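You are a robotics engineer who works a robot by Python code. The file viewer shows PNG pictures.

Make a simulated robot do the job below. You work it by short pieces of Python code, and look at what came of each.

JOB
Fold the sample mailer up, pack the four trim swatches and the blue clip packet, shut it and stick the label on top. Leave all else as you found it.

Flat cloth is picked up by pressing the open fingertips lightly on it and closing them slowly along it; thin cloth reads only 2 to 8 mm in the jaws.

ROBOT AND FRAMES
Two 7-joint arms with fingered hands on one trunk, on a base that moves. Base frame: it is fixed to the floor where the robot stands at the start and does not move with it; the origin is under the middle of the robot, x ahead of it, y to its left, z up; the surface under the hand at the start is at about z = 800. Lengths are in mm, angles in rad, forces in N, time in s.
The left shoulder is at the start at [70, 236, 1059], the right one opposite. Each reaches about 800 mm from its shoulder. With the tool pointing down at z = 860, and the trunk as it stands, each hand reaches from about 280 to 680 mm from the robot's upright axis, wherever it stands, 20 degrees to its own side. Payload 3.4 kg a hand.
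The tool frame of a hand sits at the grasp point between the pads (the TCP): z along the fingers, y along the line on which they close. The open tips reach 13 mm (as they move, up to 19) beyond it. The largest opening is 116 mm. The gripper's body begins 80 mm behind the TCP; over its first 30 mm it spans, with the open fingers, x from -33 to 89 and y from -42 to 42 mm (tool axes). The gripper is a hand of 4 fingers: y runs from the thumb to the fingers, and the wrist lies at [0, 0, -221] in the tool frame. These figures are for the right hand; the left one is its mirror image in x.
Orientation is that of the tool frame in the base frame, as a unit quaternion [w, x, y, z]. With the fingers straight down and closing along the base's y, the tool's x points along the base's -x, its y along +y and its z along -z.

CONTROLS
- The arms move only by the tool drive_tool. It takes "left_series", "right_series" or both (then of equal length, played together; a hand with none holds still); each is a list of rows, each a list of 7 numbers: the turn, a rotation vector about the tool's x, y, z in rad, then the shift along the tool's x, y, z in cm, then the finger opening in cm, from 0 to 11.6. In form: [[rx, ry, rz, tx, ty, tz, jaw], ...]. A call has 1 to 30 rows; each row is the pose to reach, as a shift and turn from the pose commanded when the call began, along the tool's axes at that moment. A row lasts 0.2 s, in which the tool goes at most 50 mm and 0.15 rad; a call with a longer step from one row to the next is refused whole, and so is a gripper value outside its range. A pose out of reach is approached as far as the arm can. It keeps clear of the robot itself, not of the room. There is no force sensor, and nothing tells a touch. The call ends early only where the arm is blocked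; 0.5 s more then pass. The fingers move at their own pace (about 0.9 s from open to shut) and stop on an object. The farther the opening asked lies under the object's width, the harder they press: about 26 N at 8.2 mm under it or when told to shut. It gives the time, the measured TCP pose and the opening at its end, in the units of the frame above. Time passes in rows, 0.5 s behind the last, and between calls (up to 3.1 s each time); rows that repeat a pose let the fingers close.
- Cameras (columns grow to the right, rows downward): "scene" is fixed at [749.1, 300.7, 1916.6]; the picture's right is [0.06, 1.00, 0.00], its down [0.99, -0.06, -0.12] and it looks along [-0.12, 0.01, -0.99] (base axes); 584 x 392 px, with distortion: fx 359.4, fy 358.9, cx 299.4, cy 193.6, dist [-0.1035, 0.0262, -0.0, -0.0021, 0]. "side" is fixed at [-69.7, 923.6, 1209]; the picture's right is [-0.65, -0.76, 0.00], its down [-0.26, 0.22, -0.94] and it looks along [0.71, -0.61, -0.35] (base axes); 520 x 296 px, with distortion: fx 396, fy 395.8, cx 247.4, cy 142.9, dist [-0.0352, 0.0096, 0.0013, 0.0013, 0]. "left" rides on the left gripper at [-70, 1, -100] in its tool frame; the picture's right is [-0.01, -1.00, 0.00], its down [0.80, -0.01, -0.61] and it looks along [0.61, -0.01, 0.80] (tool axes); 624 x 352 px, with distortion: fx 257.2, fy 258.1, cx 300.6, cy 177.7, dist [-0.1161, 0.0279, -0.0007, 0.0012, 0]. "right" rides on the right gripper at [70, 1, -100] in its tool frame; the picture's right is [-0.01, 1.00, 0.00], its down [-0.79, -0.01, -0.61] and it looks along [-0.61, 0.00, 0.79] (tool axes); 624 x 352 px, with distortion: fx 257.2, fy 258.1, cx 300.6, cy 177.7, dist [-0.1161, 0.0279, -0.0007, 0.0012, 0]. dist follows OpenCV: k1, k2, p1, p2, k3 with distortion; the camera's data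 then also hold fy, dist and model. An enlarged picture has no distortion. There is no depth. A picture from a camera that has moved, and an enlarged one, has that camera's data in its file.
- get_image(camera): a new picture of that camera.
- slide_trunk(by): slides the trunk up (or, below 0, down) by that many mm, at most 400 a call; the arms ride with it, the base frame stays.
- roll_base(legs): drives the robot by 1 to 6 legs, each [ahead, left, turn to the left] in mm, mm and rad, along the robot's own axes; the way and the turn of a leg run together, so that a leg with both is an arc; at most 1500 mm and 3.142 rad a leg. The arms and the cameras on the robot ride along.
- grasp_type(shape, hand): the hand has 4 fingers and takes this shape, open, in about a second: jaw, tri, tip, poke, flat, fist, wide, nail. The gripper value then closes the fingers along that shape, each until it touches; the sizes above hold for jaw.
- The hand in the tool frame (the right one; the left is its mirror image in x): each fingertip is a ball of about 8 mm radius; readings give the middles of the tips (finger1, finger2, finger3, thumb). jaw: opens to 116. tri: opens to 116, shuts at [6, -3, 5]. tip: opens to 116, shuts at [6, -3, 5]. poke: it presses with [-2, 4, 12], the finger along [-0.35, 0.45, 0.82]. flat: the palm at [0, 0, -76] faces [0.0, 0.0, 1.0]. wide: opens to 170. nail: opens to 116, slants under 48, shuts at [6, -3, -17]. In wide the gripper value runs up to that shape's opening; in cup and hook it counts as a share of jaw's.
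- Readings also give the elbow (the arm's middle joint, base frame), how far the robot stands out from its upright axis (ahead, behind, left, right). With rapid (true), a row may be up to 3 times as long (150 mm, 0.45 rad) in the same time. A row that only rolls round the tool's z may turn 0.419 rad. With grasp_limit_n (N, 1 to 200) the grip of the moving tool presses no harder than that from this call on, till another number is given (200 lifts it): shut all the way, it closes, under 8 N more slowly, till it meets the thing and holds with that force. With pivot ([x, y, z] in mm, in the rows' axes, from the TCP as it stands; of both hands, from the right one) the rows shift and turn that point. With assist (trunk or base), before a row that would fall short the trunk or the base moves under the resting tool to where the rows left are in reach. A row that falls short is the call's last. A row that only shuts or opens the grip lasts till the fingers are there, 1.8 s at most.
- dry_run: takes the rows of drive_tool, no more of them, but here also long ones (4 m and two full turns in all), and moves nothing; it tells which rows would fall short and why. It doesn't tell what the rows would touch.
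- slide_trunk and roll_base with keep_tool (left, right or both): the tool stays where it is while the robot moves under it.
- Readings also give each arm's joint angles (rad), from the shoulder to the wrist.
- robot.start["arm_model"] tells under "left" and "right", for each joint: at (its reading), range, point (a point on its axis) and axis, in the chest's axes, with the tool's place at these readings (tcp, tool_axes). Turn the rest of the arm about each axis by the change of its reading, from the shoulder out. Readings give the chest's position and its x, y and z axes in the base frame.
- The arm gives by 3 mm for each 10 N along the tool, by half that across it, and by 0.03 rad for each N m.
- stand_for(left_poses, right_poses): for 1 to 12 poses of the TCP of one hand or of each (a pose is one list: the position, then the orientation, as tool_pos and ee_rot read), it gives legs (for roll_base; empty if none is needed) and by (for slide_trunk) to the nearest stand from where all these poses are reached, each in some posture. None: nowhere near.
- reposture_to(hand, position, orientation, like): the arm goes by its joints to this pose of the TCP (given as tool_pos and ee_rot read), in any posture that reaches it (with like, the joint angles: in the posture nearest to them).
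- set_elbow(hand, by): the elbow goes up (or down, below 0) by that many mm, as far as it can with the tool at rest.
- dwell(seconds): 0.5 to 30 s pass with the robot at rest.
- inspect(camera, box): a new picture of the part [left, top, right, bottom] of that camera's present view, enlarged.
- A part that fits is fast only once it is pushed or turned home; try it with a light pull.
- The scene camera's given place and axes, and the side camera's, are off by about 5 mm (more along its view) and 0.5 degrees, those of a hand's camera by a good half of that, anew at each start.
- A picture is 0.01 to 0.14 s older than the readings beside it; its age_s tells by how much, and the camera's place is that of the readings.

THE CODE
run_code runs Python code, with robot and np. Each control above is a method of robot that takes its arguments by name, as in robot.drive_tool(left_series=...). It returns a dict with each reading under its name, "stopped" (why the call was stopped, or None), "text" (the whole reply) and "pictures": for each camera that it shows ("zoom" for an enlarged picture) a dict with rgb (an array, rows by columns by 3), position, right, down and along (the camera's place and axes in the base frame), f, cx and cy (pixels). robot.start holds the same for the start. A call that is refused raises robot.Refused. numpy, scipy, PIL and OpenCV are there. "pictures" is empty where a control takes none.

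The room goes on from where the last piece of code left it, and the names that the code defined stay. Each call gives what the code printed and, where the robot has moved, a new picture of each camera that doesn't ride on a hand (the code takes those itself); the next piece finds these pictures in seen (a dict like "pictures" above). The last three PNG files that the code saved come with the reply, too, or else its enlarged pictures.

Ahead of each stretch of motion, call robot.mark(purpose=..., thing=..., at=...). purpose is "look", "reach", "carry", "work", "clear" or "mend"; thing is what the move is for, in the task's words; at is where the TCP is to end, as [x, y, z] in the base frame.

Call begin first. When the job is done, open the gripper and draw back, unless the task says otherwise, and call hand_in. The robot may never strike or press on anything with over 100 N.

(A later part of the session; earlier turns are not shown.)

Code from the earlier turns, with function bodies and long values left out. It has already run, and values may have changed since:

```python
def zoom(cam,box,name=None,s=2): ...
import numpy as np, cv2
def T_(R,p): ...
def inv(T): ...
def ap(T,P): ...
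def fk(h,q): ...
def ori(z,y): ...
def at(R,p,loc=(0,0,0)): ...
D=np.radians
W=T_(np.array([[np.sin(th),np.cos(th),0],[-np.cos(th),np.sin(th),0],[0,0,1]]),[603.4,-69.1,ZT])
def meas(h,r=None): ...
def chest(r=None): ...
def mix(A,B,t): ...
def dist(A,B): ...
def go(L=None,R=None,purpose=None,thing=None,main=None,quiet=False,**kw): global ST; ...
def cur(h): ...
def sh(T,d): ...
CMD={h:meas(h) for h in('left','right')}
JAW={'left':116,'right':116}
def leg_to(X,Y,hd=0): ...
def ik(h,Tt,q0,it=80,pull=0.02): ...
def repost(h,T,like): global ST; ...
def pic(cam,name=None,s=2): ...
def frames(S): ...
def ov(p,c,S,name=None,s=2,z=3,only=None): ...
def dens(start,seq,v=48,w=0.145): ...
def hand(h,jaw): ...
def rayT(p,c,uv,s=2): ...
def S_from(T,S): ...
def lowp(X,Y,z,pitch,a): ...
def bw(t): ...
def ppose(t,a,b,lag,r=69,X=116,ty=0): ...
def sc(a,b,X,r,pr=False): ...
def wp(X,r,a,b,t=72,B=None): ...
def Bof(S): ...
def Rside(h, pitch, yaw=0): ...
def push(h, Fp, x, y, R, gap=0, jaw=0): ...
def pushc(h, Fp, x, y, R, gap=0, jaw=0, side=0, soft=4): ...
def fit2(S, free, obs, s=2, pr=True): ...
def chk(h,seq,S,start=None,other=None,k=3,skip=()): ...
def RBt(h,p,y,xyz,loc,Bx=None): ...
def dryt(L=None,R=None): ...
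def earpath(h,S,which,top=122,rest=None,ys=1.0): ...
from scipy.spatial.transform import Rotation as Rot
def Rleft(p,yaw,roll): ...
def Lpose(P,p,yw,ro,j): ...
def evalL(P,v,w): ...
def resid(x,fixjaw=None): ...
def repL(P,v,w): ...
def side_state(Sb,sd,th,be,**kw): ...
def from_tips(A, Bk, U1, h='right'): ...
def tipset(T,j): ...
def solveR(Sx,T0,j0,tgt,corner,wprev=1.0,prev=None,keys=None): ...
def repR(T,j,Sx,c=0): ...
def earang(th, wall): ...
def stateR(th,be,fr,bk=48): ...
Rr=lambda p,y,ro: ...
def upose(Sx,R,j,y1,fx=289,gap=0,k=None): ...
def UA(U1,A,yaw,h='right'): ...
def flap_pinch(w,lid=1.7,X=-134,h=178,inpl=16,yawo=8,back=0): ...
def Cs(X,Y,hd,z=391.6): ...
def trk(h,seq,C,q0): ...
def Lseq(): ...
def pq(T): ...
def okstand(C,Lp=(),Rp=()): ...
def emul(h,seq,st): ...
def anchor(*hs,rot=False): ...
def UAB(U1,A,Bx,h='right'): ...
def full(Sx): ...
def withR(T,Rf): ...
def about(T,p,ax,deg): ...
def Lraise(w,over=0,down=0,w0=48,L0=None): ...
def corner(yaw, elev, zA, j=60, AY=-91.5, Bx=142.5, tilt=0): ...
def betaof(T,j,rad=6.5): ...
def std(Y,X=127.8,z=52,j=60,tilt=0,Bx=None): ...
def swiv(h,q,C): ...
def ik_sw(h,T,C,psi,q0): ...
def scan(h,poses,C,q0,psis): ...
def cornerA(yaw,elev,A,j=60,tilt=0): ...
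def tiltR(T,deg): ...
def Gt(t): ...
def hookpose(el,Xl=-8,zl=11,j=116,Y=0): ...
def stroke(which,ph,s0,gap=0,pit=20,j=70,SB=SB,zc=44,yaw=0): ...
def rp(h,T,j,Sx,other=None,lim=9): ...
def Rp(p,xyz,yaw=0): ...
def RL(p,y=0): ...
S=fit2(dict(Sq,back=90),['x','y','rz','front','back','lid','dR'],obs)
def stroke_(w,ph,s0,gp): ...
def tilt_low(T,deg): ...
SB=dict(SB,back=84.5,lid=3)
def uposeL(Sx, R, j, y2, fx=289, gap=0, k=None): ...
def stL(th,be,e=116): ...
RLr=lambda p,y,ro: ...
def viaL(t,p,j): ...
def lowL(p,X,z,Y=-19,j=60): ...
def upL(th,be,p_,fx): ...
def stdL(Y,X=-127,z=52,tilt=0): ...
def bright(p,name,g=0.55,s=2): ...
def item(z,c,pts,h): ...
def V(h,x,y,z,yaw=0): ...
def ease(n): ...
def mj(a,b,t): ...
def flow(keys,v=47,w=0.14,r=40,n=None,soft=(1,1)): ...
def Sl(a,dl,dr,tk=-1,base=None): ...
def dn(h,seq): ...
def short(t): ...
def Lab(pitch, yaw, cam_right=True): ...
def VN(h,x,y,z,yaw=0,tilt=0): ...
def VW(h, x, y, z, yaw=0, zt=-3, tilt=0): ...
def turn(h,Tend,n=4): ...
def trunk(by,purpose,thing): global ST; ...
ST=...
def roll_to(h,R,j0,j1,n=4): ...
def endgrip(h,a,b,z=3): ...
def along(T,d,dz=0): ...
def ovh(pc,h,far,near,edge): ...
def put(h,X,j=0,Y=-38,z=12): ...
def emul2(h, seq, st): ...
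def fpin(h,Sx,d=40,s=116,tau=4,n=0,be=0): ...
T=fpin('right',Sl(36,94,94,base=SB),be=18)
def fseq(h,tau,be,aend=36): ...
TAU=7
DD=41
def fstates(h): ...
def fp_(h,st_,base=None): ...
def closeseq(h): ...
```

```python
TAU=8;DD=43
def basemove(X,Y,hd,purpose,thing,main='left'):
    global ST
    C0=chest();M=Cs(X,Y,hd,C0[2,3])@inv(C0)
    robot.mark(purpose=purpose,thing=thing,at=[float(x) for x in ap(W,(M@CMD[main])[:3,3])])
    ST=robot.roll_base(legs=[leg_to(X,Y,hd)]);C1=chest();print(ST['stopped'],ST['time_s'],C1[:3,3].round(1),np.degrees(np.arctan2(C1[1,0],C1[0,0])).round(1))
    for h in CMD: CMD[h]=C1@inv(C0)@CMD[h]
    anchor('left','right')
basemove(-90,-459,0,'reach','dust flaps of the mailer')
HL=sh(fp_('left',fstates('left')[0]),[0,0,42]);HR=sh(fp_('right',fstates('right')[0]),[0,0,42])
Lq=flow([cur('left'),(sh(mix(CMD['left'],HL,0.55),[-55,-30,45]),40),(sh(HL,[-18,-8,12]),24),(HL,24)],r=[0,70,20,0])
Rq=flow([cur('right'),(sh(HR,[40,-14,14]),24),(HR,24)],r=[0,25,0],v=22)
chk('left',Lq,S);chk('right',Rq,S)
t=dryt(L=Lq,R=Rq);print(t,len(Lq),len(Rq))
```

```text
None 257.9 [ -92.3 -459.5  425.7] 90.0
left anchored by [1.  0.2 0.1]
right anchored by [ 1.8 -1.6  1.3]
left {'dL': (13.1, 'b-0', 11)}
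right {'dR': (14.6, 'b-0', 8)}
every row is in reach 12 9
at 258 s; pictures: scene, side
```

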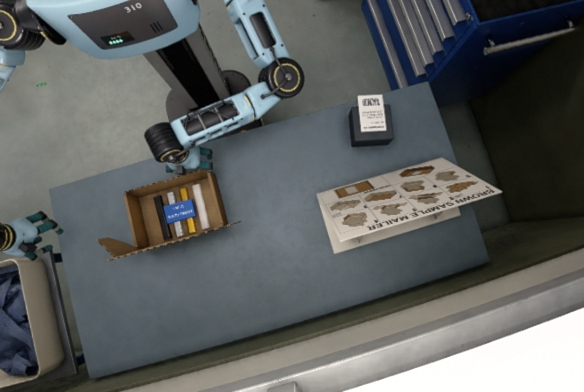

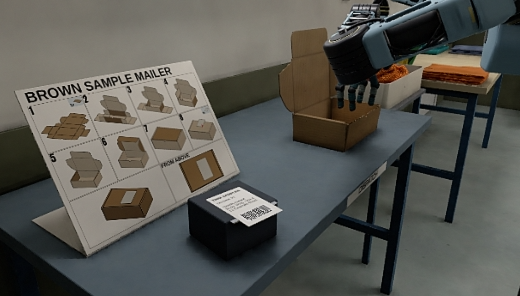

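```python
go(L=Lq,R=Rq,purpose='reach',thing='dust flaps of the mailer',main='left')
p=pic('right');p2=pic('left');zs1=zoom('side',[240,0,420,160])
ov(p,'right',S,'b.png',2);ov(p2,'left',S,'c.png',2);ov(zs1,'side',S,'a.png',2)
```

```text
t 261.5 rows 12
left at [-163.7  141.1  247.9] off [0.2 0.5 1.3] 0.011 gap 24.3 q [ 1.52  0.09 -1.18  0.67  1.39 -1.75 -2.57] tips [[-19, 21, 6], [18, 21, 6], [18, -20, 6], [-17, -21, 4]]
right at [146.1 106.3 249.7] off [-1.  -0.   0.2] 0.002 gap 25.1 q [ 1.33  0.67 -1.03  1.31 -1.8   1.82  1.43] tips [[19, 20, 4], [-19, 20, 4], [-19, -20, 4], [18, -20, 4]]
at 261 s; pictures: scene, side, b.png, c.png, a.png
```

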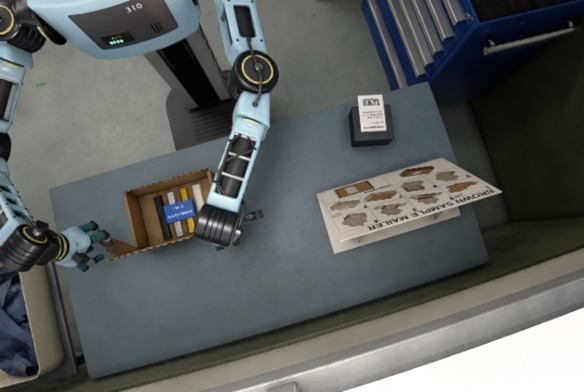

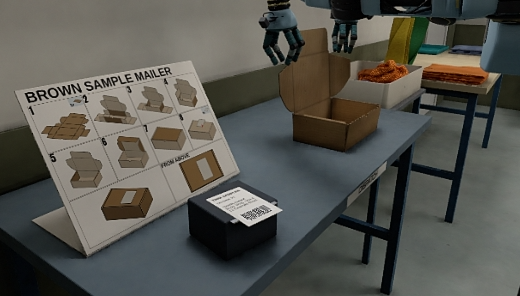

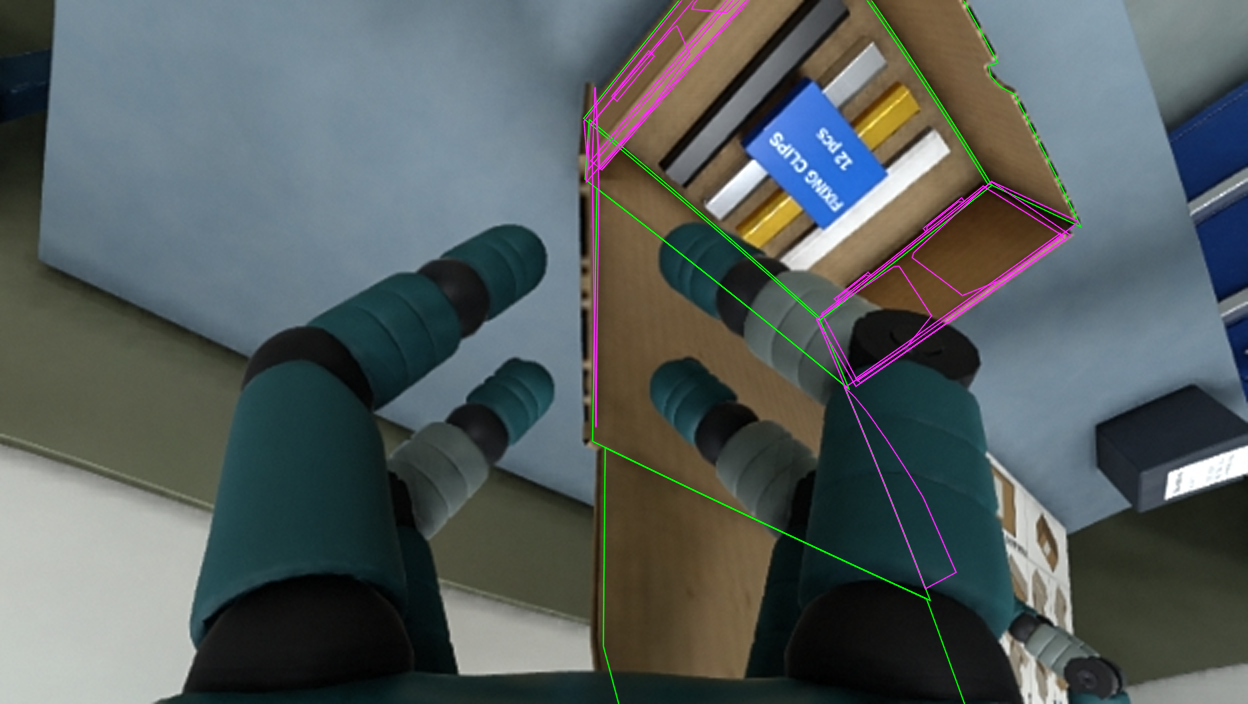

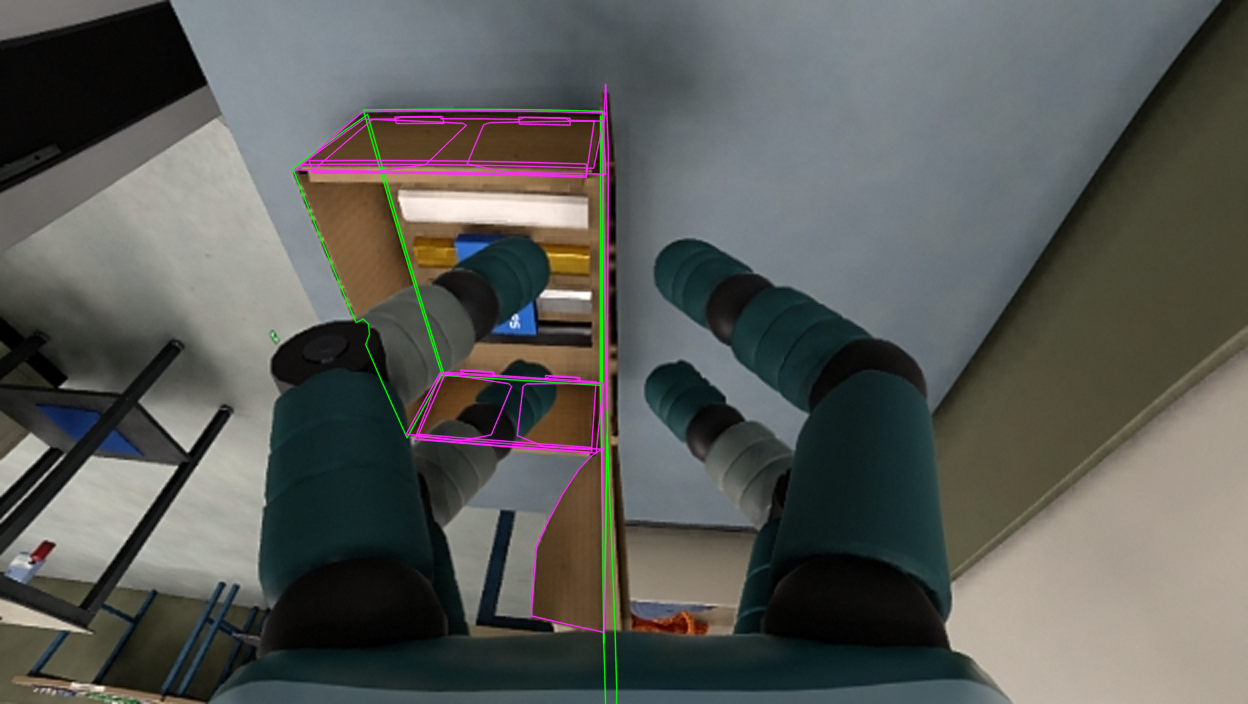

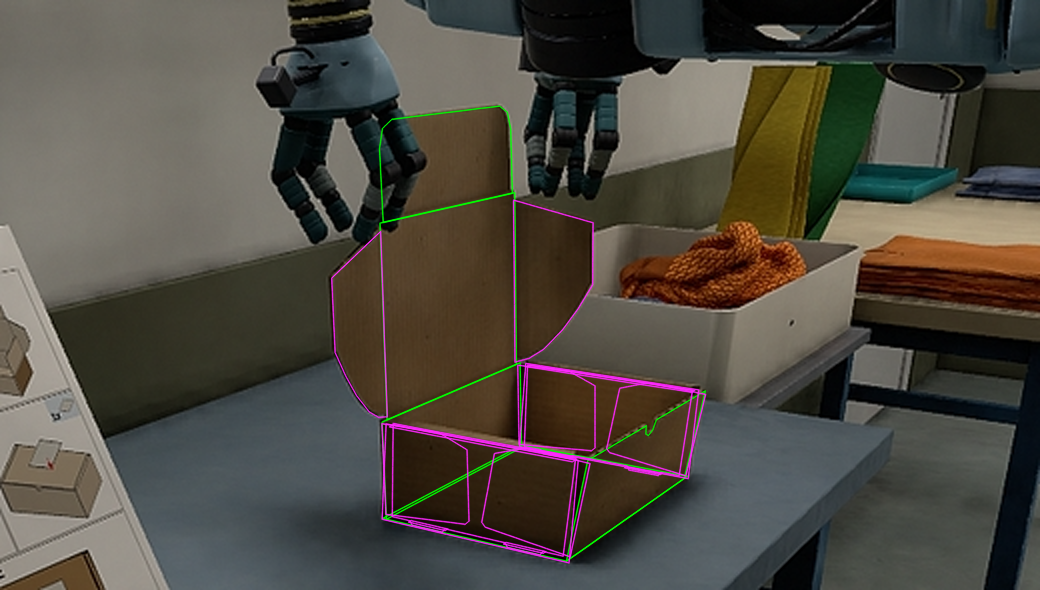

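```python
OFF={'left':np.array([2,0.5,-1]),'right':np.array([1,1,0])}
def fq(h,st_): return sh(fp_(h,st_),OFF[h])
PL=fq('left',fstates('left')[0]);PR=fq('right',fstates('right')[0])
go(L=[(mix(HL,PL,t),20) for t in(0.4,0.85,1)]+[(PL,0)],R=[(mix(HR,PR,t),20) for t in(0.4,0.85,1)]+[(PR,0)],purpose='reach',thing='dust flaps of the mailer',main='left',grasp_limit_n=6)
p=pic('right');p2=pic('left');zs1=zoom('side',[240,0,420,160])
ov(p,'right',S,'b.png',2);ov(p2,'left',S,'c.png',2);ov(zs1,'side',S,'a.png',2)
```

```text
t 264.3 rows 4
left at [-159.7  142.   203.8] off [2.2 0.9 0.2] 0.011 gap 0.2 q [ 1.44  0.08 -1.19  0.68  1.36 -1.68 -2.58] tips [[-19, 8, 5], [19, 8, 3], [19, -7, 4], [-18, -6, 5]]
right at [146.4 106.5 207.3] off [-1.8 -0.9 -0.2] 0.002 gap 0.0 q [ 1.26  0.68 -1.06  1.32 -1.82  1.74  1.42] tips [[19, 8, 4], [-19, 6, 4], [-20, -9, 5], [18, -7, 4]]
at 264 s; pictures: scene, side, b.png, c.png, a.png
```

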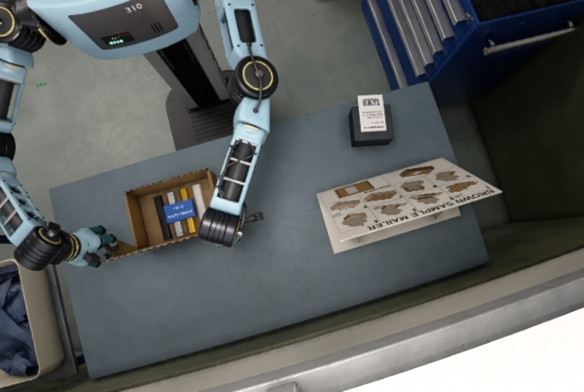

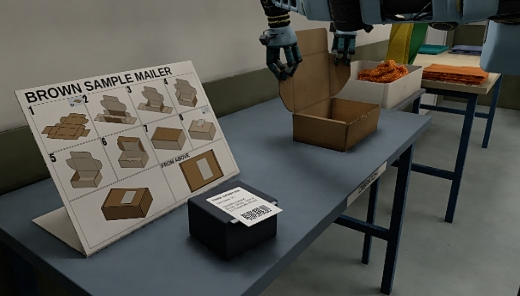

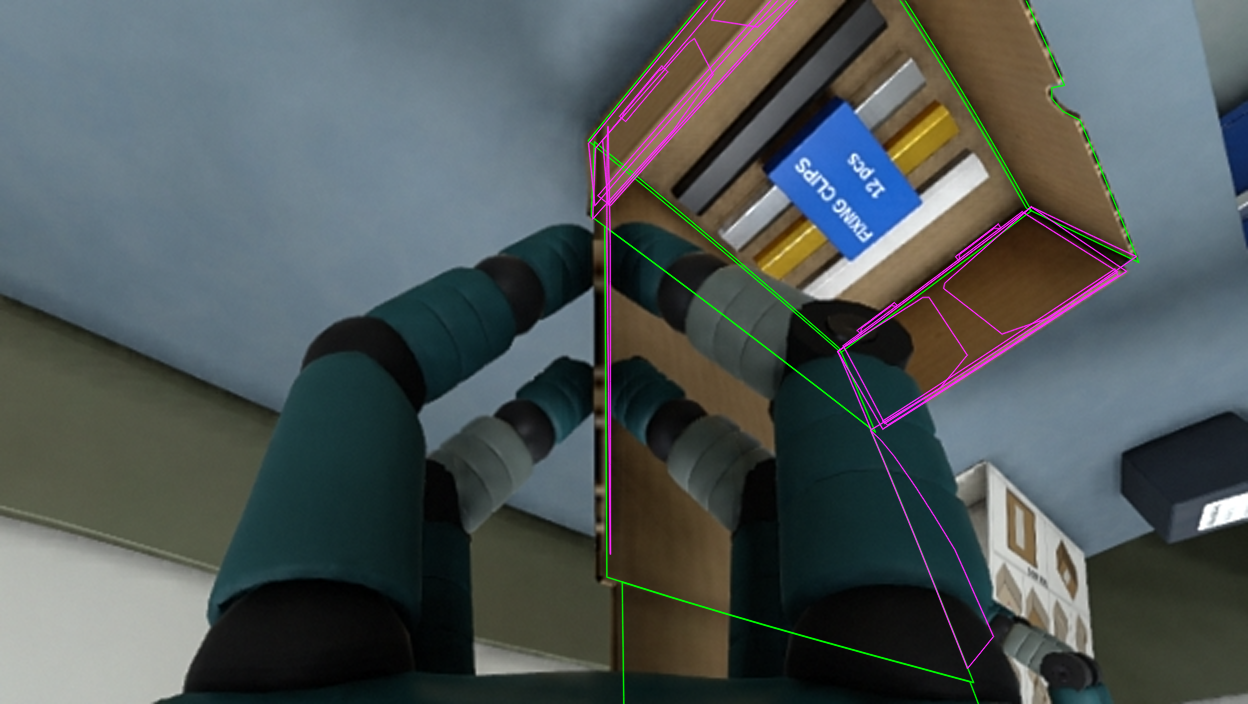

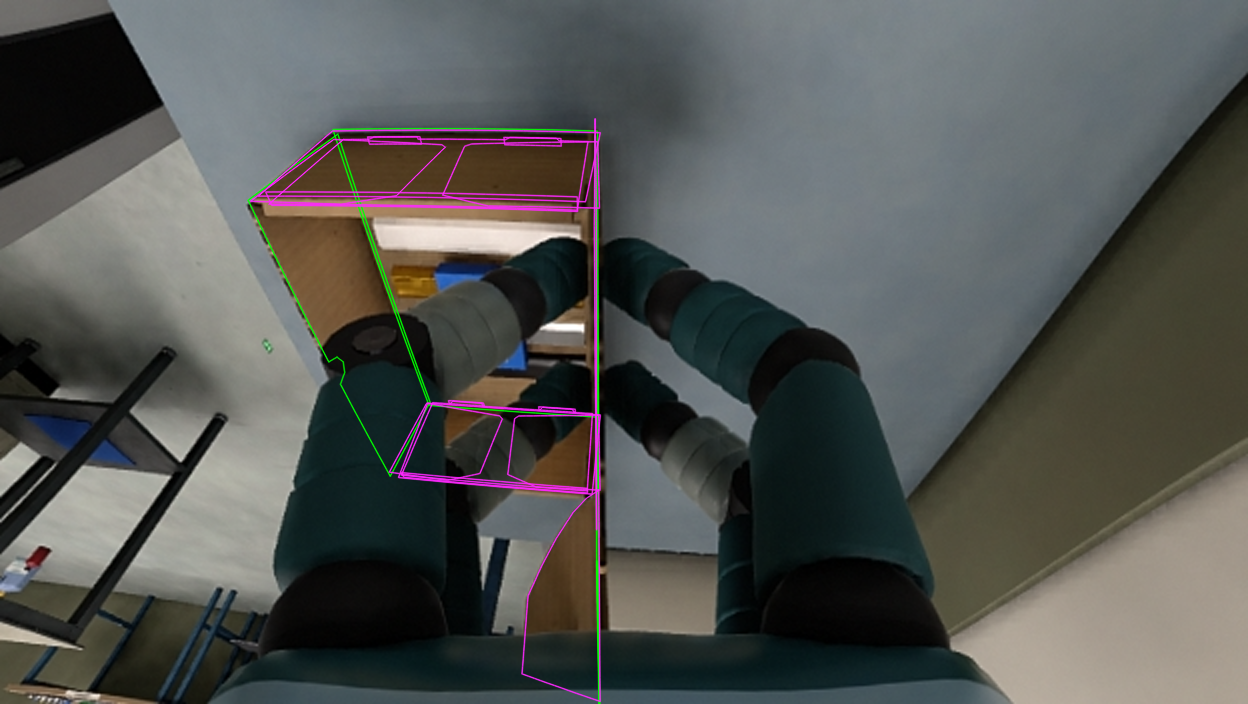

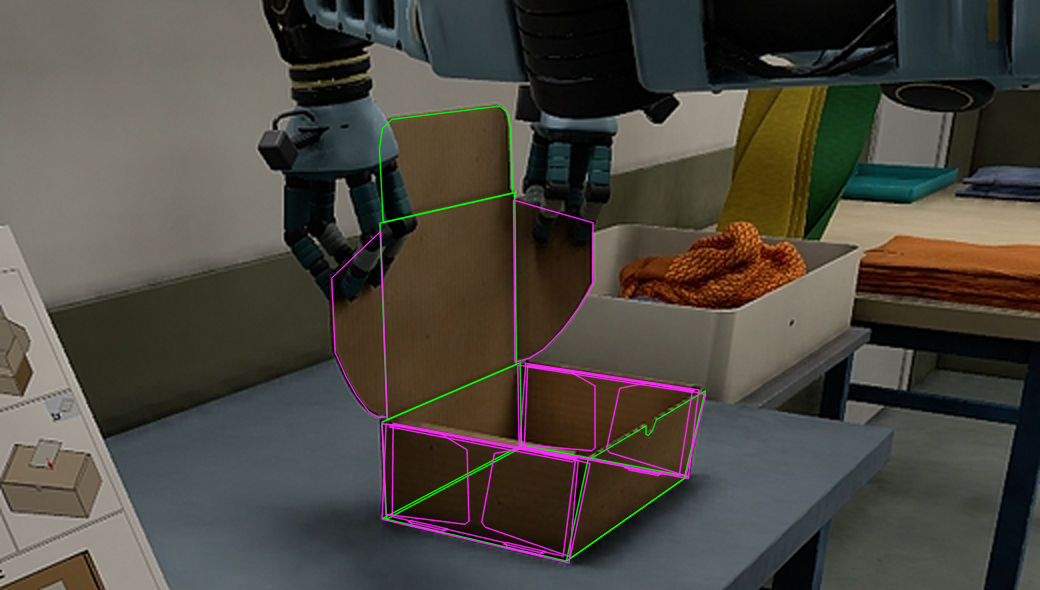

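```python
import inspect as _i
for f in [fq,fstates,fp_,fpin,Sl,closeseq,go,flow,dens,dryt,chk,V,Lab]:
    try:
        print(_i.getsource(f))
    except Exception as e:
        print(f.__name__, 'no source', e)
print(S)
print(CMD, JAW)
```

```text
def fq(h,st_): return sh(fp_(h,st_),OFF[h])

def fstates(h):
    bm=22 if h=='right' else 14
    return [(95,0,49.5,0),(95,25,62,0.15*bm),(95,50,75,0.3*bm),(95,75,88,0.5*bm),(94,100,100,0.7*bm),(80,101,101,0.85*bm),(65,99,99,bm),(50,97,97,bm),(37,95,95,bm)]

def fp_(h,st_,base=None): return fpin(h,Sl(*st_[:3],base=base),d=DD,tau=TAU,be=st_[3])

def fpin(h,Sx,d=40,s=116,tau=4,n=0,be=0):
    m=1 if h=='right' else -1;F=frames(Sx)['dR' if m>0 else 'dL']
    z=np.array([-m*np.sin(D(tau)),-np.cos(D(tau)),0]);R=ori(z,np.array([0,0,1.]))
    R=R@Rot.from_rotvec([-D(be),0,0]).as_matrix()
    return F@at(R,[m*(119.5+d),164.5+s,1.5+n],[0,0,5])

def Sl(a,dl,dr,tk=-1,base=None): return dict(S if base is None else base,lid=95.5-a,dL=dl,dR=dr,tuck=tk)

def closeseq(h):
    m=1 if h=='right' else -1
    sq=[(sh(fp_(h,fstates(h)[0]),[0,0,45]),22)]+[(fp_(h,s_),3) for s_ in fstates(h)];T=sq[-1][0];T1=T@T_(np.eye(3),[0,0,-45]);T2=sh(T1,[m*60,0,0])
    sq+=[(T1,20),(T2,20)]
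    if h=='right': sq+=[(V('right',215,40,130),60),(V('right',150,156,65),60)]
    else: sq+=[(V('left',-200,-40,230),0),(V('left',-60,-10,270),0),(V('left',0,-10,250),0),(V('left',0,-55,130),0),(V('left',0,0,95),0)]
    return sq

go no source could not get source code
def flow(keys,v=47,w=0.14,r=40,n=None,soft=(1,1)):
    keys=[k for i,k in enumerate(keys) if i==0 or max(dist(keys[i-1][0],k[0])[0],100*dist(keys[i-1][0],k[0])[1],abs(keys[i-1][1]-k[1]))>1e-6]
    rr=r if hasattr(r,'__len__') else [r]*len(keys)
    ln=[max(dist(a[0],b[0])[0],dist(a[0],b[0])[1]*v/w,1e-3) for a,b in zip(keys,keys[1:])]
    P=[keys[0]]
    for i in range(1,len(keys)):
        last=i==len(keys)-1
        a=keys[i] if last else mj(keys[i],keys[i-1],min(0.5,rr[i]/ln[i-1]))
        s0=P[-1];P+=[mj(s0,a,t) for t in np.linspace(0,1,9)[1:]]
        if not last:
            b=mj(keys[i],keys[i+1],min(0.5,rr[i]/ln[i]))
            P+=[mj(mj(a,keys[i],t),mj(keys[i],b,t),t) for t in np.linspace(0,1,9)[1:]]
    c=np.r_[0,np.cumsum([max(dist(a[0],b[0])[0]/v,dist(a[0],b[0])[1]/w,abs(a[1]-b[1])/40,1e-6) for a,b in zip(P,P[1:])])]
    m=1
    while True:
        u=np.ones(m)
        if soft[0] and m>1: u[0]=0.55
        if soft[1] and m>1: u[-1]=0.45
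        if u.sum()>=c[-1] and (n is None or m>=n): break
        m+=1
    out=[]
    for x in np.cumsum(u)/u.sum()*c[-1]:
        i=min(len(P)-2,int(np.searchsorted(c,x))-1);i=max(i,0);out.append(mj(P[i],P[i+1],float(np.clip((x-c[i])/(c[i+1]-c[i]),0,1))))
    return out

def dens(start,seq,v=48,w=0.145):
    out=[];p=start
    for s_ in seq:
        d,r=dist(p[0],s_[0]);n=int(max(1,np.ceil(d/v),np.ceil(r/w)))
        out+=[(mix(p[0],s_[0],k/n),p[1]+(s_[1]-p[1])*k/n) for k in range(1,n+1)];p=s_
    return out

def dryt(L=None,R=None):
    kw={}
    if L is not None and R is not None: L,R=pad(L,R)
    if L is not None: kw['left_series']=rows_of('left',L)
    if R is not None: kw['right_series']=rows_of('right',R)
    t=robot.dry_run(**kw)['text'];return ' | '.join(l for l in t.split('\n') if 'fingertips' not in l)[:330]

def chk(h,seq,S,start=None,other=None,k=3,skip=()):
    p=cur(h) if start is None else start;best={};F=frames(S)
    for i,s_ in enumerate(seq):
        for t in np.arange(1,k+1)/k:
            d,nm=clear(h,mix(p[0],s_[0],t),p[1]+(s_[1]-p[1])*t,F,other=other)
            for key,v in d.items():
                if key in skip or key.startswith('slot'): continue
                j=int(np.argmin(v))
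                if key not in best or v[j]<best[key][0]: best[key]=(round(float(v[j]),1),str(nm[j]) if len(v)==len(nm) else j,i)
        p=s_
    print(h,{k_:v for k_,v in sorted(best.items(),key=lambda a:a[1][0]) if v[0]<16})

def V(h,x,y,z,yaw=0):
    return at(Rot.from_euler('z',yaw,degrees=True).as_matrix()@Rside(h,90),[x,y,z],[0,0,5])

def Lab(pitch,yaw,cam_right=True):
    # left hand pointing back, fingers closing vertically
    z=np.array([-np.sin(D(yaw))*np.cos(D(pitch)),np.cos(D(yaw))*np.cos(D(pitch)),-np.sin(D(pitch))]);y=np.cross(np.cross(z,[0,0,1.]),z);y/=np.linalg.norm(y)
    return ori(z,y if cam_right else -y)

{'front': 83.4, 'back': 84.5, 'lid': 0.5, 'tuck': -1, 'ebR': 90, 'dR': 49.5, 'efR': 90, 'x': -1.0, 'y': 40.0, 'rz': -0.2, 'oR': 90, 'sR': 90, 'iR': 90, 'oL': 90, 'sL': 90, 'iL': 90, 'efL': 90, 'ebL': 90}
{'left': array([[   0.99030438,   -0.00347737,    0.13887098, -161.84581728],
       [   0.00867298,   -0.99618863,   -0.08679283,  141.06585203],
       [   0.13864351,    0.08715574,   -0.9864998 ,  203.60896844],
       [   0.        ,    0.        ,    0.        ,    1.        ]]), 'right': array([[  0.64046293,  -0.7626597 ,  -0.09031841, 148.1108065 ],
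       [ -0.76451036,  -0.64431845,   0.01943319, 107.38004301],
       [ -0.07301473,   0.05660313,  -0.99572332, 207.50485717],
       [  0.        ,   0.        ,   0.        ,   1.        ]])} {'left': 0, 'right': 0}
at 264 s; pictures: none, as the robot has not moved
```

```python
def interp_states(h,i0,i1,w=0.13,v=30):
    st=fstates(h);out=[]
    return st[i0:i1+1]
def stseq(ts):
    # ts: list of fractional indices in fstates
    out={}
    for h in ('left','right'):
        st=np.array(fstates(h),float);o=[]
        for t in ts:
            i=min(int(np.floor(t)),len(st)-2);u=t-i
            o.append((fq(h,tuple(st[i]*(1-u)+st[i+1]*u)),0))
        out[h]=o
    return out
ts=[0.15,0.4,0.7,1.0,1.3,1.6,1.9,2.2,2.5,2.8,3.1,3.4,3.65,3.85,4.0]
q=stseq(ts)
for h in q:
    p=CMD[h]
    print(h,[tuple(np.round(dist(a,b[0]),2)) for a,b in zip([p]+[x[0] for x in q[h][:-1]],q[h])])
    print(np.round(q[h][-1][0],2))
print(dryt(L=q['left'],R=q['right']))
p1=zoom('scene',[70,120,290,280],'a',2);p2=zoom('side',[240,0,420,160],'b',2)
```

```text
left [(np.float64(2.83), np.float64(0.06)), (np.float64(4.72), np.float64(0.11)), (np.float64(5.66), np.float64(0.13)), (np.float64(5.66), np.float64(0.13)), (np.float64(5.66), np.float64(0.13)), (np.float64(5.66), np.float64(0.13)), (np.float64(5.66), np.float64(0.13)), (np.float64(5.65), np.float64(0.13)), (np.float64(5.64), np.float64(0.13)), (np.float64(5.64), np.float64(0.13)), (np.float64(5.71), np.float64(0.13)), (np.float64(5.79), np.float64(0.13)), (np.float64(4.76), np.float64(0.11)), (np.float64(3.77), np.float64(0.09)), (np.float64(2.8), np.float64(0.06))]
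[[  -0.17    0.98    0.14 -111.56]
 [   0.98    0.16    0.1    95.72]
 [   0.07    0.16   -0.98  206.71]
 [   0.      0.      0.      1.  ]]
right [(np.float64(1.39), np.float64(0.03)), (np.float64(2.31), np.float64(0.05)), (np.float64(2.77), np.float64(0.07)), (np.float64(2.77), np.float64(0.07)), (np.float64(2.89), np.float64(0.07)), (np.float64(2.89), np.float64(0.07)), (np.float64(2.89), np.float64(0.07)), (np.float64(2.87), np.float64(0.07)), (np.float64(2.86), np.float64(0.07)), (np.float64(2.86), np.float64(0.07)), (np.float64(2.81), np.float64(0.07)), (np.float64(2.72), np.float64(0.06)), (np.float64(2.24), np.float64(0.05)), (np.float64(1.77), np.float64(0.04)), (np.float64(1.32), np.float64(0.03))]
[[ -0.18  -0.96  -0.24 113.41]
 [ -0.98   0.15   0.11  95.35]
 [ -0.07   0.25  -0.96 207.61]
 [  0.     0.     0.     1.  ]]
every row is in reach
Traceback (most recent call last):
  File "code217", line 21, in <module>
    p1=zoom('scene',[70,120,290,280],'a',2);p2=zoom('side',[240,0,420,160],'b',2)
  File "code2", line 4, in zoom
    if name: save(z,name,s)
             ~~~~^^^^^^^^^^
  File "code1", line 9, in save
    im.save(name)
    ~~~~~~~^^^^^^
ValueError: unknown file extension:
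at 264 s; pictures: scene, side, 928_zoom.png
```

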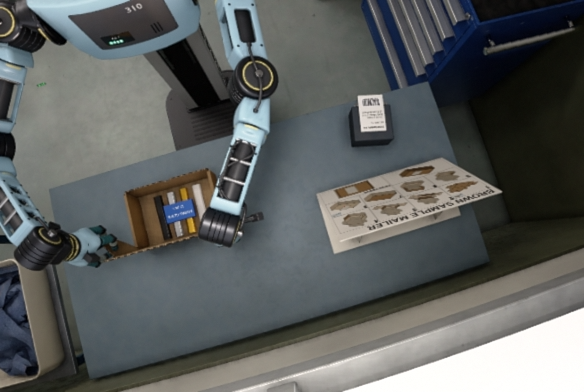

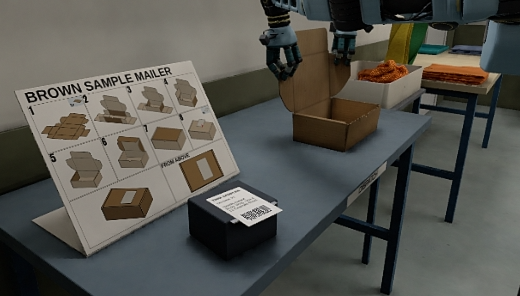

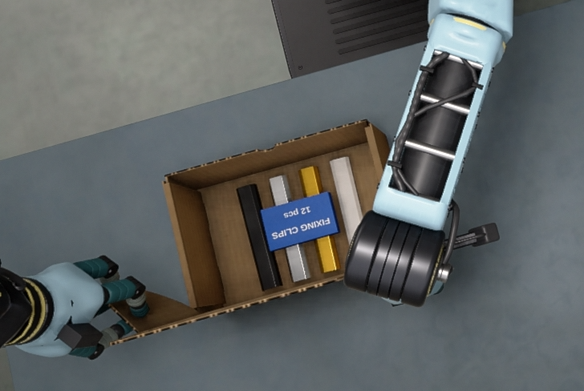

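```python
r=go(L=q['left'],R=q['right'],purpose='work',thing='dust flaps of the sample mailer',main='left')
print(r['text'][:900] if isinstance(r,dict) else r)
p1=zoom('scene',[70,120,290,280],'a.png',2);p2=zoom('side',[240,0,420,160],'b.png',2)
```

```text
t 267.9 rows 15
left at [-112.7   95.6  208.8] off [-1.1 -0.1  2.1] 0.009 gap 0.2 q [ 1.31  0.24 -1.16  1.29  1.22 -1.64 -0.46] tips [[-19, 8, 5], [19, 8, 3], [19, -7, 4], [-18, -6, 5]]
right at [114.   96.2 207.9] off [0.6 0.8 0.3] 0.005 gap 0.0 q [ 1.13  0.75 -0.93  1.52 -1.79  1.63  2.37] tips [[20, 8, 5], [-19, 6, 4], [-19, -8, 4], [18, -7, 4]]
True
at 268 s; pictures: scene, side, a.png, b.png
```

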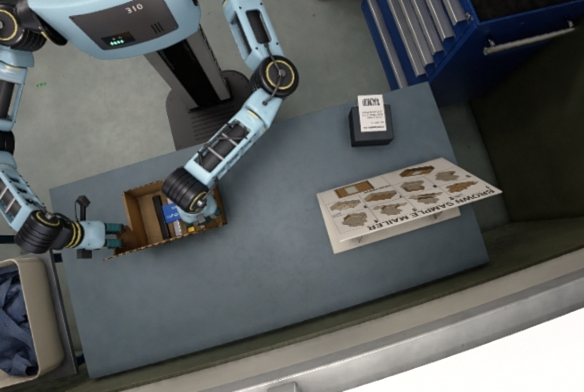

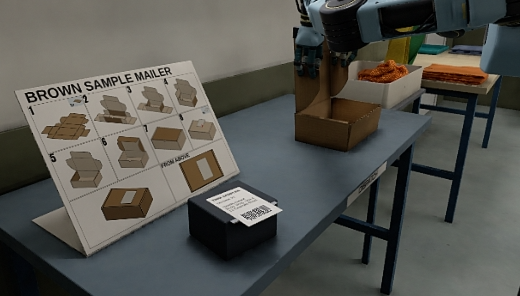

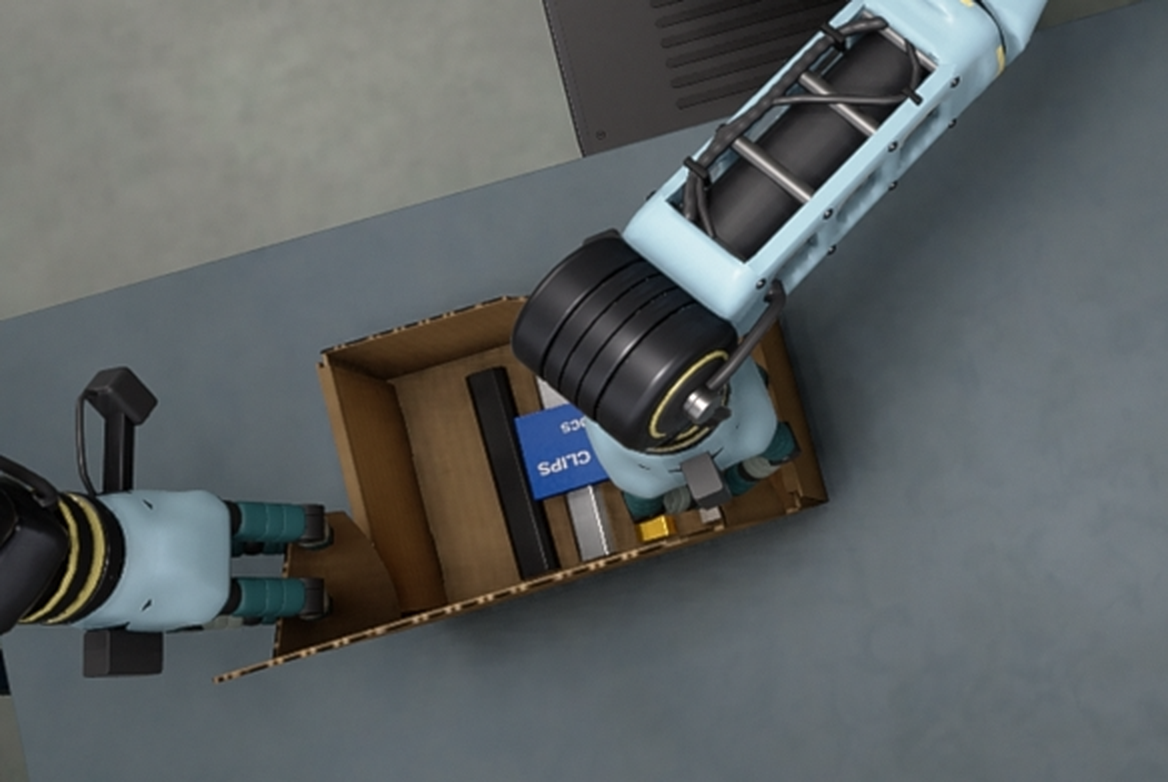

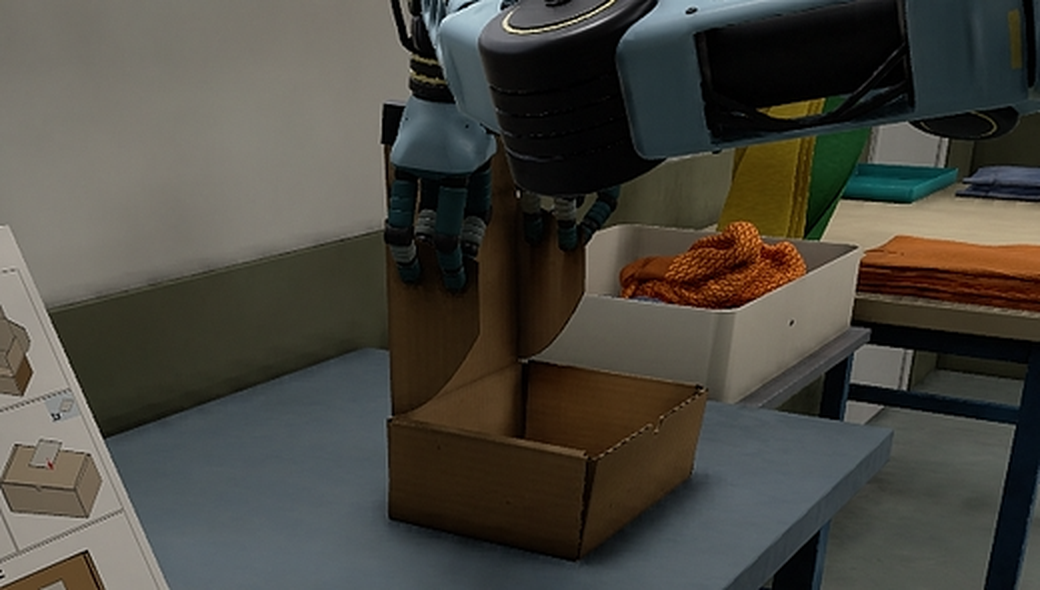

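```python
S1=Sl(94,100,100)
ov(p1,'scene',S1,'a.png',2);ov(p2,'side',S1,'b.png',2)
pl=robot.get_image(camera='left')['pictures']['left'];pr=robot.get_image(camera='right')['pictures']['right']
ov(pl,'left',S1,'c1.png',2);ov(pr,'right',S1,'c2.png',2)
from PIL import Image
a=Image.open('c1.png');b=Image.open('c2.png');im=Image.new('RGB',(a.width,a.height*2));im.paste(a,(0,0));im.paste(b,(0,a.height));im.save('c.png')
ov(p1,'scene',S1,'a.png',2);ov(p2,'side',S1,'b.png',2)
```

```text
at 268 s; pictures: c.png, a.png, b.png
```

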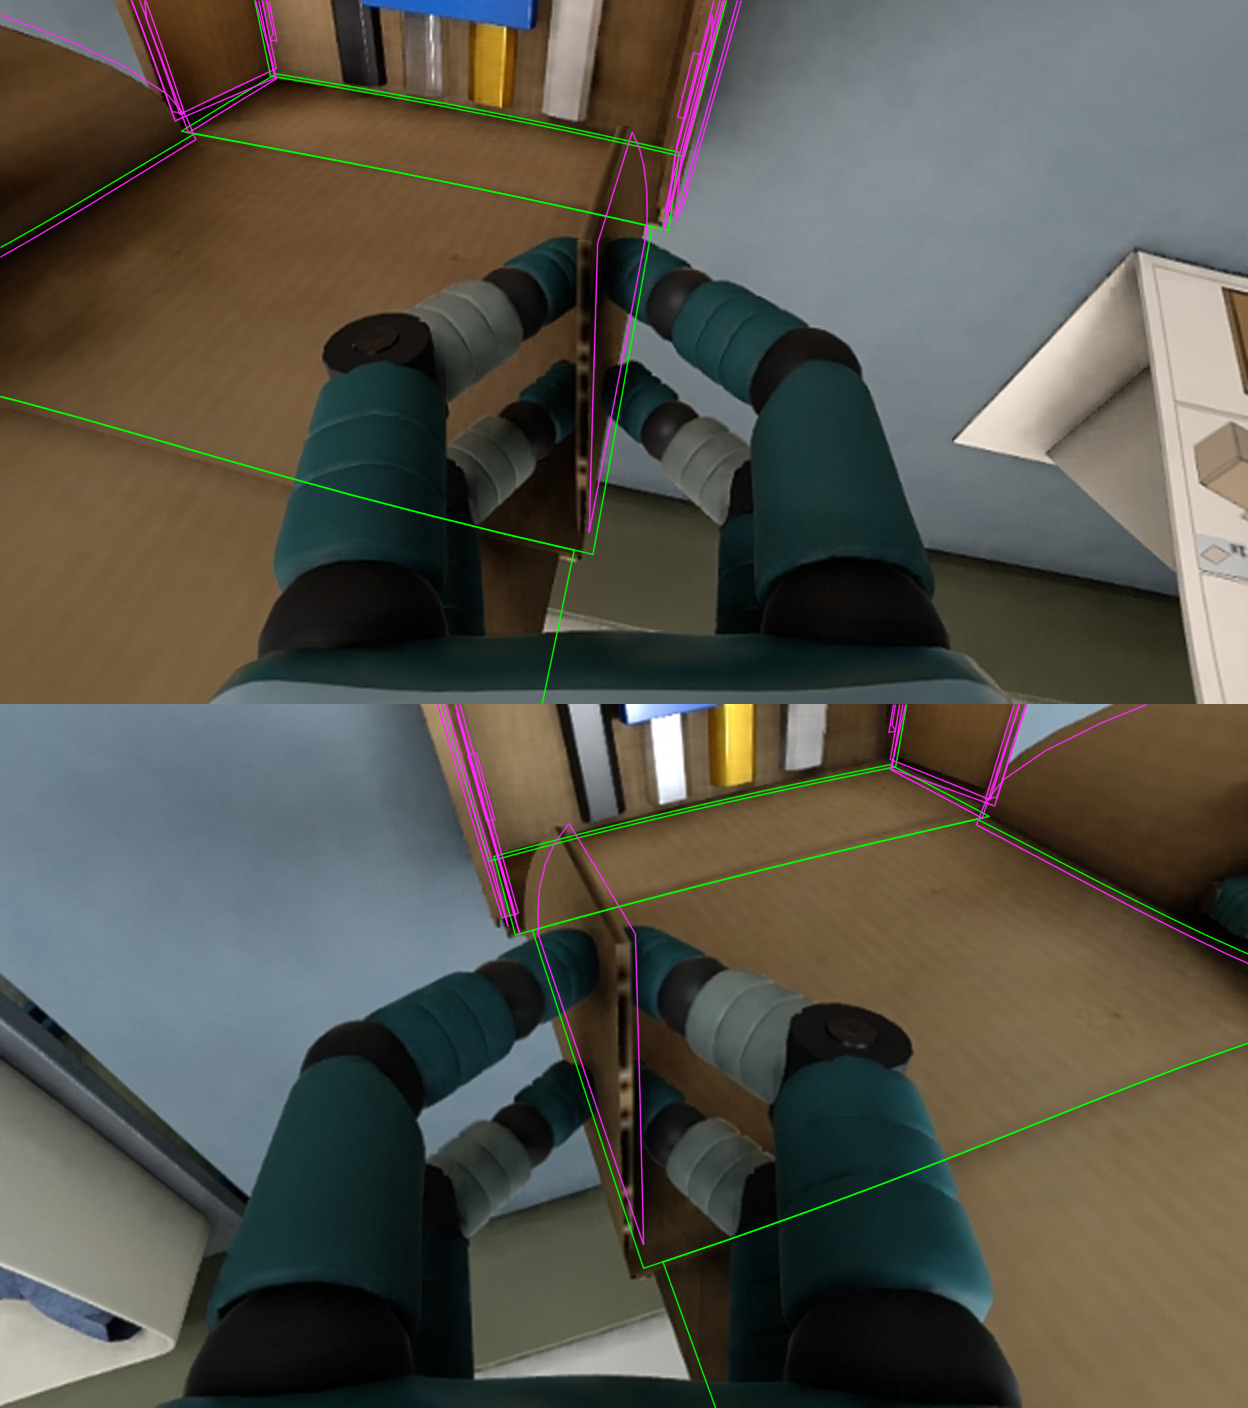

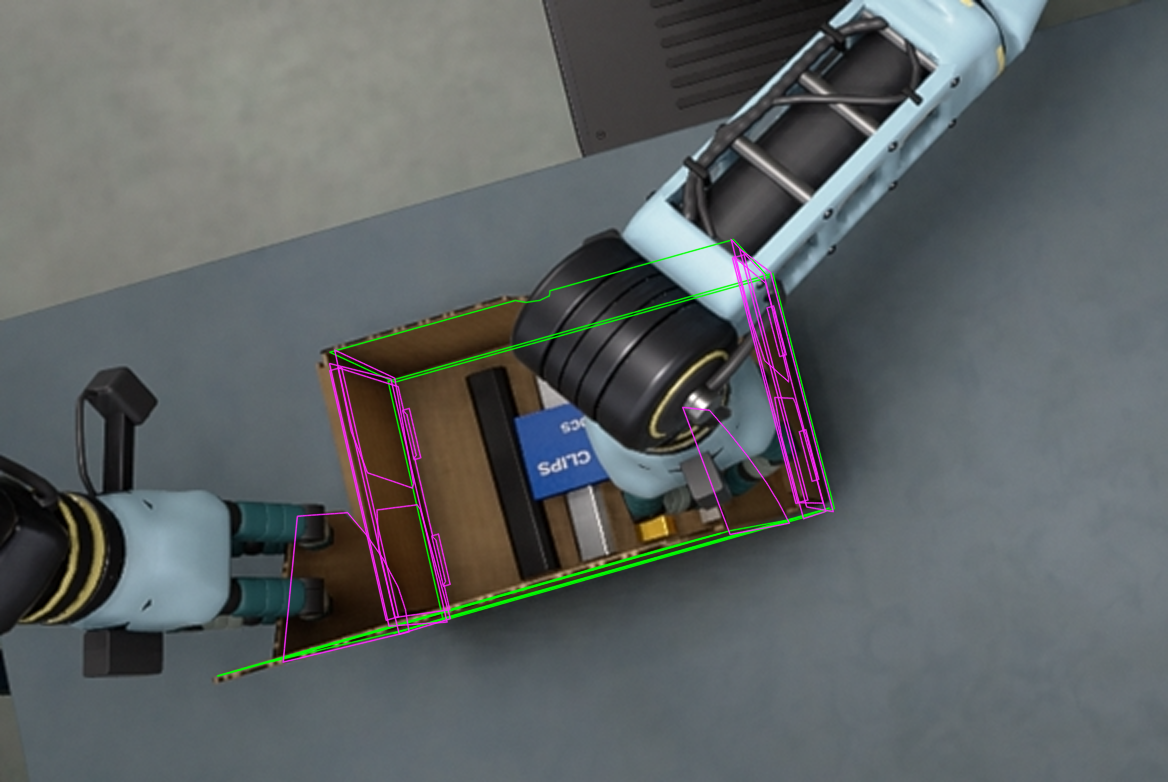

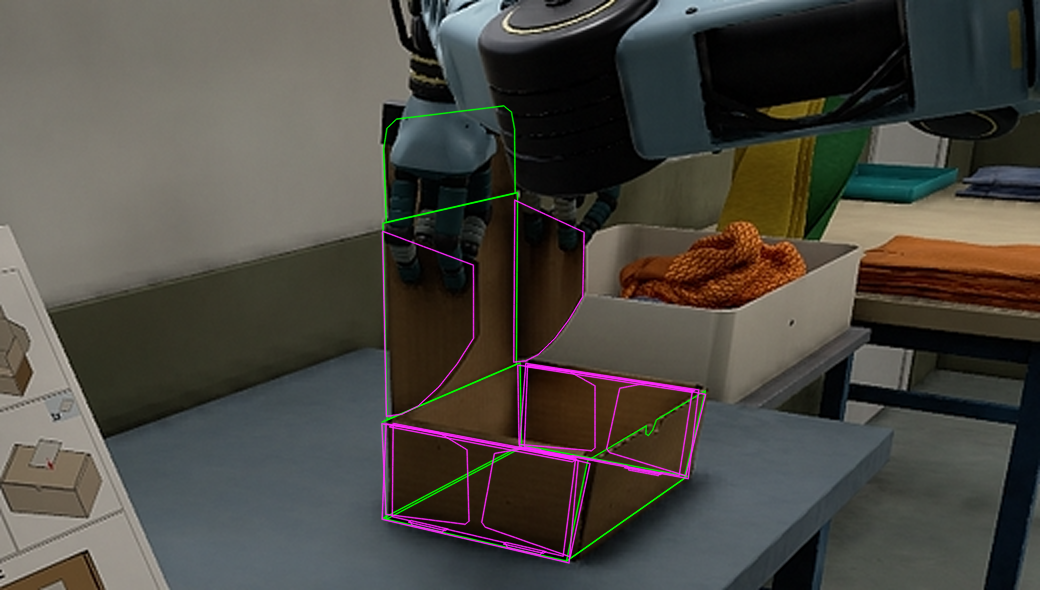

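```python
print(hand)
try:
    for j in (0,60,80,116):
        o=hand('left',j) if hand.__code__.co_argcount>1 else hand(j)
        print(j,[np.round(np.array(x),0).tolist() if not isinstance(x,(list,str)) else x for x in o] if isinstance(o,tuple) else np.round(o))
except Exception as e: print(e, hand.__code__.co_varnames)
Tm=meas('left');Tm=Tm[0] if isinstance(Tm,tuple) else Tm
def intool(p,cam,uv,xp,Tm):
    o,d=rayT(p,cam,uv);o=ap(inv(Tm),o);d=Tm[:3,:3].T@d
    return o+d*(xp-o[0])/d[0]
for nm,uv in dict(tipc=(632,262),j3=(675,303),j2=(805,372),base=(845,610),out_j3=(700,272),out_mid=(760,298),out_j2=(850,345),out_prox=(925,560)).items():
    print(nm,np.round(intool(pl,'left',uv,-19,Tm),1))
```

```text
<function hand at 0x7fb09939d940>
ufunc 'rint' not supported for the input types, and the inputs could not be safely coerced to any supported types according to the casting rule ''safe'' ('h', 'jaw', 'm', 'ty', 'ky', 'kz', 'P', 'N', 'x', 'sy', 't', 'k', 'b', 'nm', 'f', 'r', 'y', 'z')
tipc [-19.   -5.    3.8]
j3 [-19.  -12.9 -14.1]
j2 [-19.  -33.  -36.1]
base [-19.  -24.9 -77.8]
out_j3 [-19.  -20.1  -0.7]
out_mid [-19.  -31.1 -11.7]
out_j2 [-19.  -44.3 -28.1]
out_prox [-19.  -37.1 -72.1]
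at 268 s; pictures: none, as the robot has not moved
```

```python
for j in (0,80,116):
    P_,N_=hand('left',j)[:2]
    P_=np.array(P_)
    print(j,P_.shape)
    print([(n_,np.round(p_).astype(int).tolist()) for p_,n_ in zip(P_,N_) if abs(p_[0]+19)<1 and p_[1]>0])
print(set(N_))
print([(n_,np.round(p_).astype(int).tolist()) for p_,n_ in zip(P_,N_) if 'cam' in n_])
```

```text
0 (50, 4)
[(np.str_('c+0'), [-19, 8, 5, 8]), (np.str_('c+1'), [-19, 14, -4, 8]), (np.str_('c+2'), [-19, 20, -13, 9]), (np.str_('c+3'), [-19, 27, -22, 9]), (np.str_('c+4'), [-19, 33, -31, 10]), (np.str_('c+5'), [-19, 39, -40, 11]), (np.str_('c+p'), [-19, 34, -53, 10]), (np.str_('c+p'), [-19, 30, -65, 10]), (np.str_('c+p'), [-19, 25, -78, 10])]
80 (50, 4)
[(np.str_('c+0'), [-19, 48, 5, 8]), (np.str_('c+1'), [-19, 49, -5, 8]), (np.str_('c+2'), [-19, 50, -15, 9]), (np.str_('c+3'), [-19, 50, -25, 9]), (np.str_('c+4'), [-19, 51, -36, 10]), (np.str_('c+5'), [-19, 52, -46, 11]), (np.str_('c+p'), [-19, 43, -56, 10]), (np.str_('c+p'), [-19, 34, -67, 10]), (np.str_('c+p'), [-19, 25, -78, 10])]
116 (50, 4)
[(np.str_('c+0'), [-19, 66, 5, 8]), (np.str_('c+1'), [-19, 63, -5, 8]), (np.str_('c+2'), [-19, 60, -15, 9]), (np.str_('c+3'), [-19, 58, -25, 9]), (np.str_('c+4'), [-19, 55, -35, 10]), (np.str_('c+5'), [-19, 52, -45, 11]), (np.str_('c+p'), [-19, 43, -56, 10]), (np.str_('c+p'), [-19, 34, -67, 10]), (np.str_('c+p'), [-19, 25, -78, 10])]
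{np.str_('b-5'), np.str_('c-0'), np.str_('b+1'), np.str_('b+5'), np.str_('b-0'), np.str_('c+p'), np.str_('c-p'), np.str_('c+3'), np.str_('c-4'), np.str_('b-p'), np.str_('b+2'), np.str_('c+4'), np.str_('b-2'), np.str_('c-1'), np.str_('c-2'), np.str_('b+4'), np.str_('block'), np.str_('b+p'), np.str_('wrist'), np.str_('b-1'), np.str_('b+0'), np.str_('b+3'), np.str_('c-5'), np.str_('b-4'), np.str_('b-3'), np.str_('cam'), np.str_('neck'), np.str_('c+5'), np.str_('c+0'), np.str_('c-3'), np.str_('c+1'), np.str_('body'), np.str_('c+2')}
[(np.str_('cam'), [-72, 0, -100, 19]), (np.str_('cam'), [-45, 0, -103, 9])]
at 268 s; pictures: none, as the robot has not moved
```

```python
ts=[4.2,4.6,5.05,5.5,5.95,6.4,6.85,7.25,7.6,7.87,8.0]
q=stseq(ts)
for h in q:
    print(h,[tuple(float(v) for v in np.round(dist(a,b[0]),2)) for a,b in zip([CMD[h]]+[x[0] for x in q[h][:-1]],q[h])])
    chk(h,[q[h][-1]],Sl(37,95,95),start=q[h][-1])
t=dryt(L=q['left'],R=q['right']);print(t)
if 'every row' in t:
    go(L=q['left'],R=q['right'],purpose='work',thing='lid of the sample mailer',main='left')
    S1=Sl(37,95,95)
    p1=zoom('scene',[70,120,290,280],'a.png',2);p2=zoom('side',[240,0,420,160],'b.png',2)
    def both(S1,name='c.png'):
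        global pl,pr
        pl=robot.get_image(camera='left')['pictures']['left'];pr=robot.get_image(camera='right')['pictures']['right']
        ov(pl,'left',S1,'c1.png',2);ov(pr,'right',S1,'c2.png',2)
        a=Image.open('c1.png');b=Image.open('c2.png');im=Image.new('RGB',(a.width,a.height*2));im.paste(a,(0,0));im.paste(b,(0,a.height));im.save(name)
    both(S1);ov(p1,'scene',S1,'a.png',2);ov(p2,'side',S1,'b.png',2)
```

```text
left [(6.26, 0.05), (12.51, 0.1), (14.2, 0.12), (15.24, 0.12), (15.24, 0.12), (15.21, 0.12), (15.2, 0.12), (12.39, 0.1), (10.25, 0.08), (7.9, 0.06), (3.8, 0.03)]
left {'dL': (-3.7, 'c-0', 0), 'sL': (7.7, 'c-0', 0), 'iL': (7.7, 'c-0', 0), 'efL': (8.5, 'c-0', 0), 'oL': (10.1, 'c-1', 0), 'lid': (14.7, 'b+0', 0)}
right [(6.26, 0.05), (12.51, 0.1), (14.2, 0.12), (15.23, 0.13), (15.22, 0.13), (15.18, 0.12), (15.17, 0.12), (12.36, 0.1), (10.23, 0.08), (7.89, 0.06), (3.8, 0.03)]
right {'dR': (-3.0, 'c+0', 0), 'sR': (7.7, 'c-0', 0), 'iR': (7.7, 'c-0', 0), 'efR': (8.2, 'c-0', 0), 'oR': (9.7, 'c-1', 0), 'lid': (13.8, 'b+0', 0)}
every row is in reach
t 271.4 rows 11
left at [-114.9    4.9  124.7] off [ 1.2 -2.7  3.7] 0.01 gap 0.2 q [ 0.86  0.64 -1.63  2.14 -0.29 -1.28  0.16] tips [[-18, 9, 5], [19, 8, 3], [20, -7, 5], [-18, -6, 5]]
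right at [117.5   7.5 123.8] off [0. 0. 2.] 0.004 gap 0.0 q [-0.42  0.87 -0.16  2.24 -2.87  0.44  2.29] tips [[20, 8, 4], [-19, 6, 4], [-19, -8, 4], [18, -8, 4]]
at 271 s; pictures: scene, side, c.png, a.png, b.png
```

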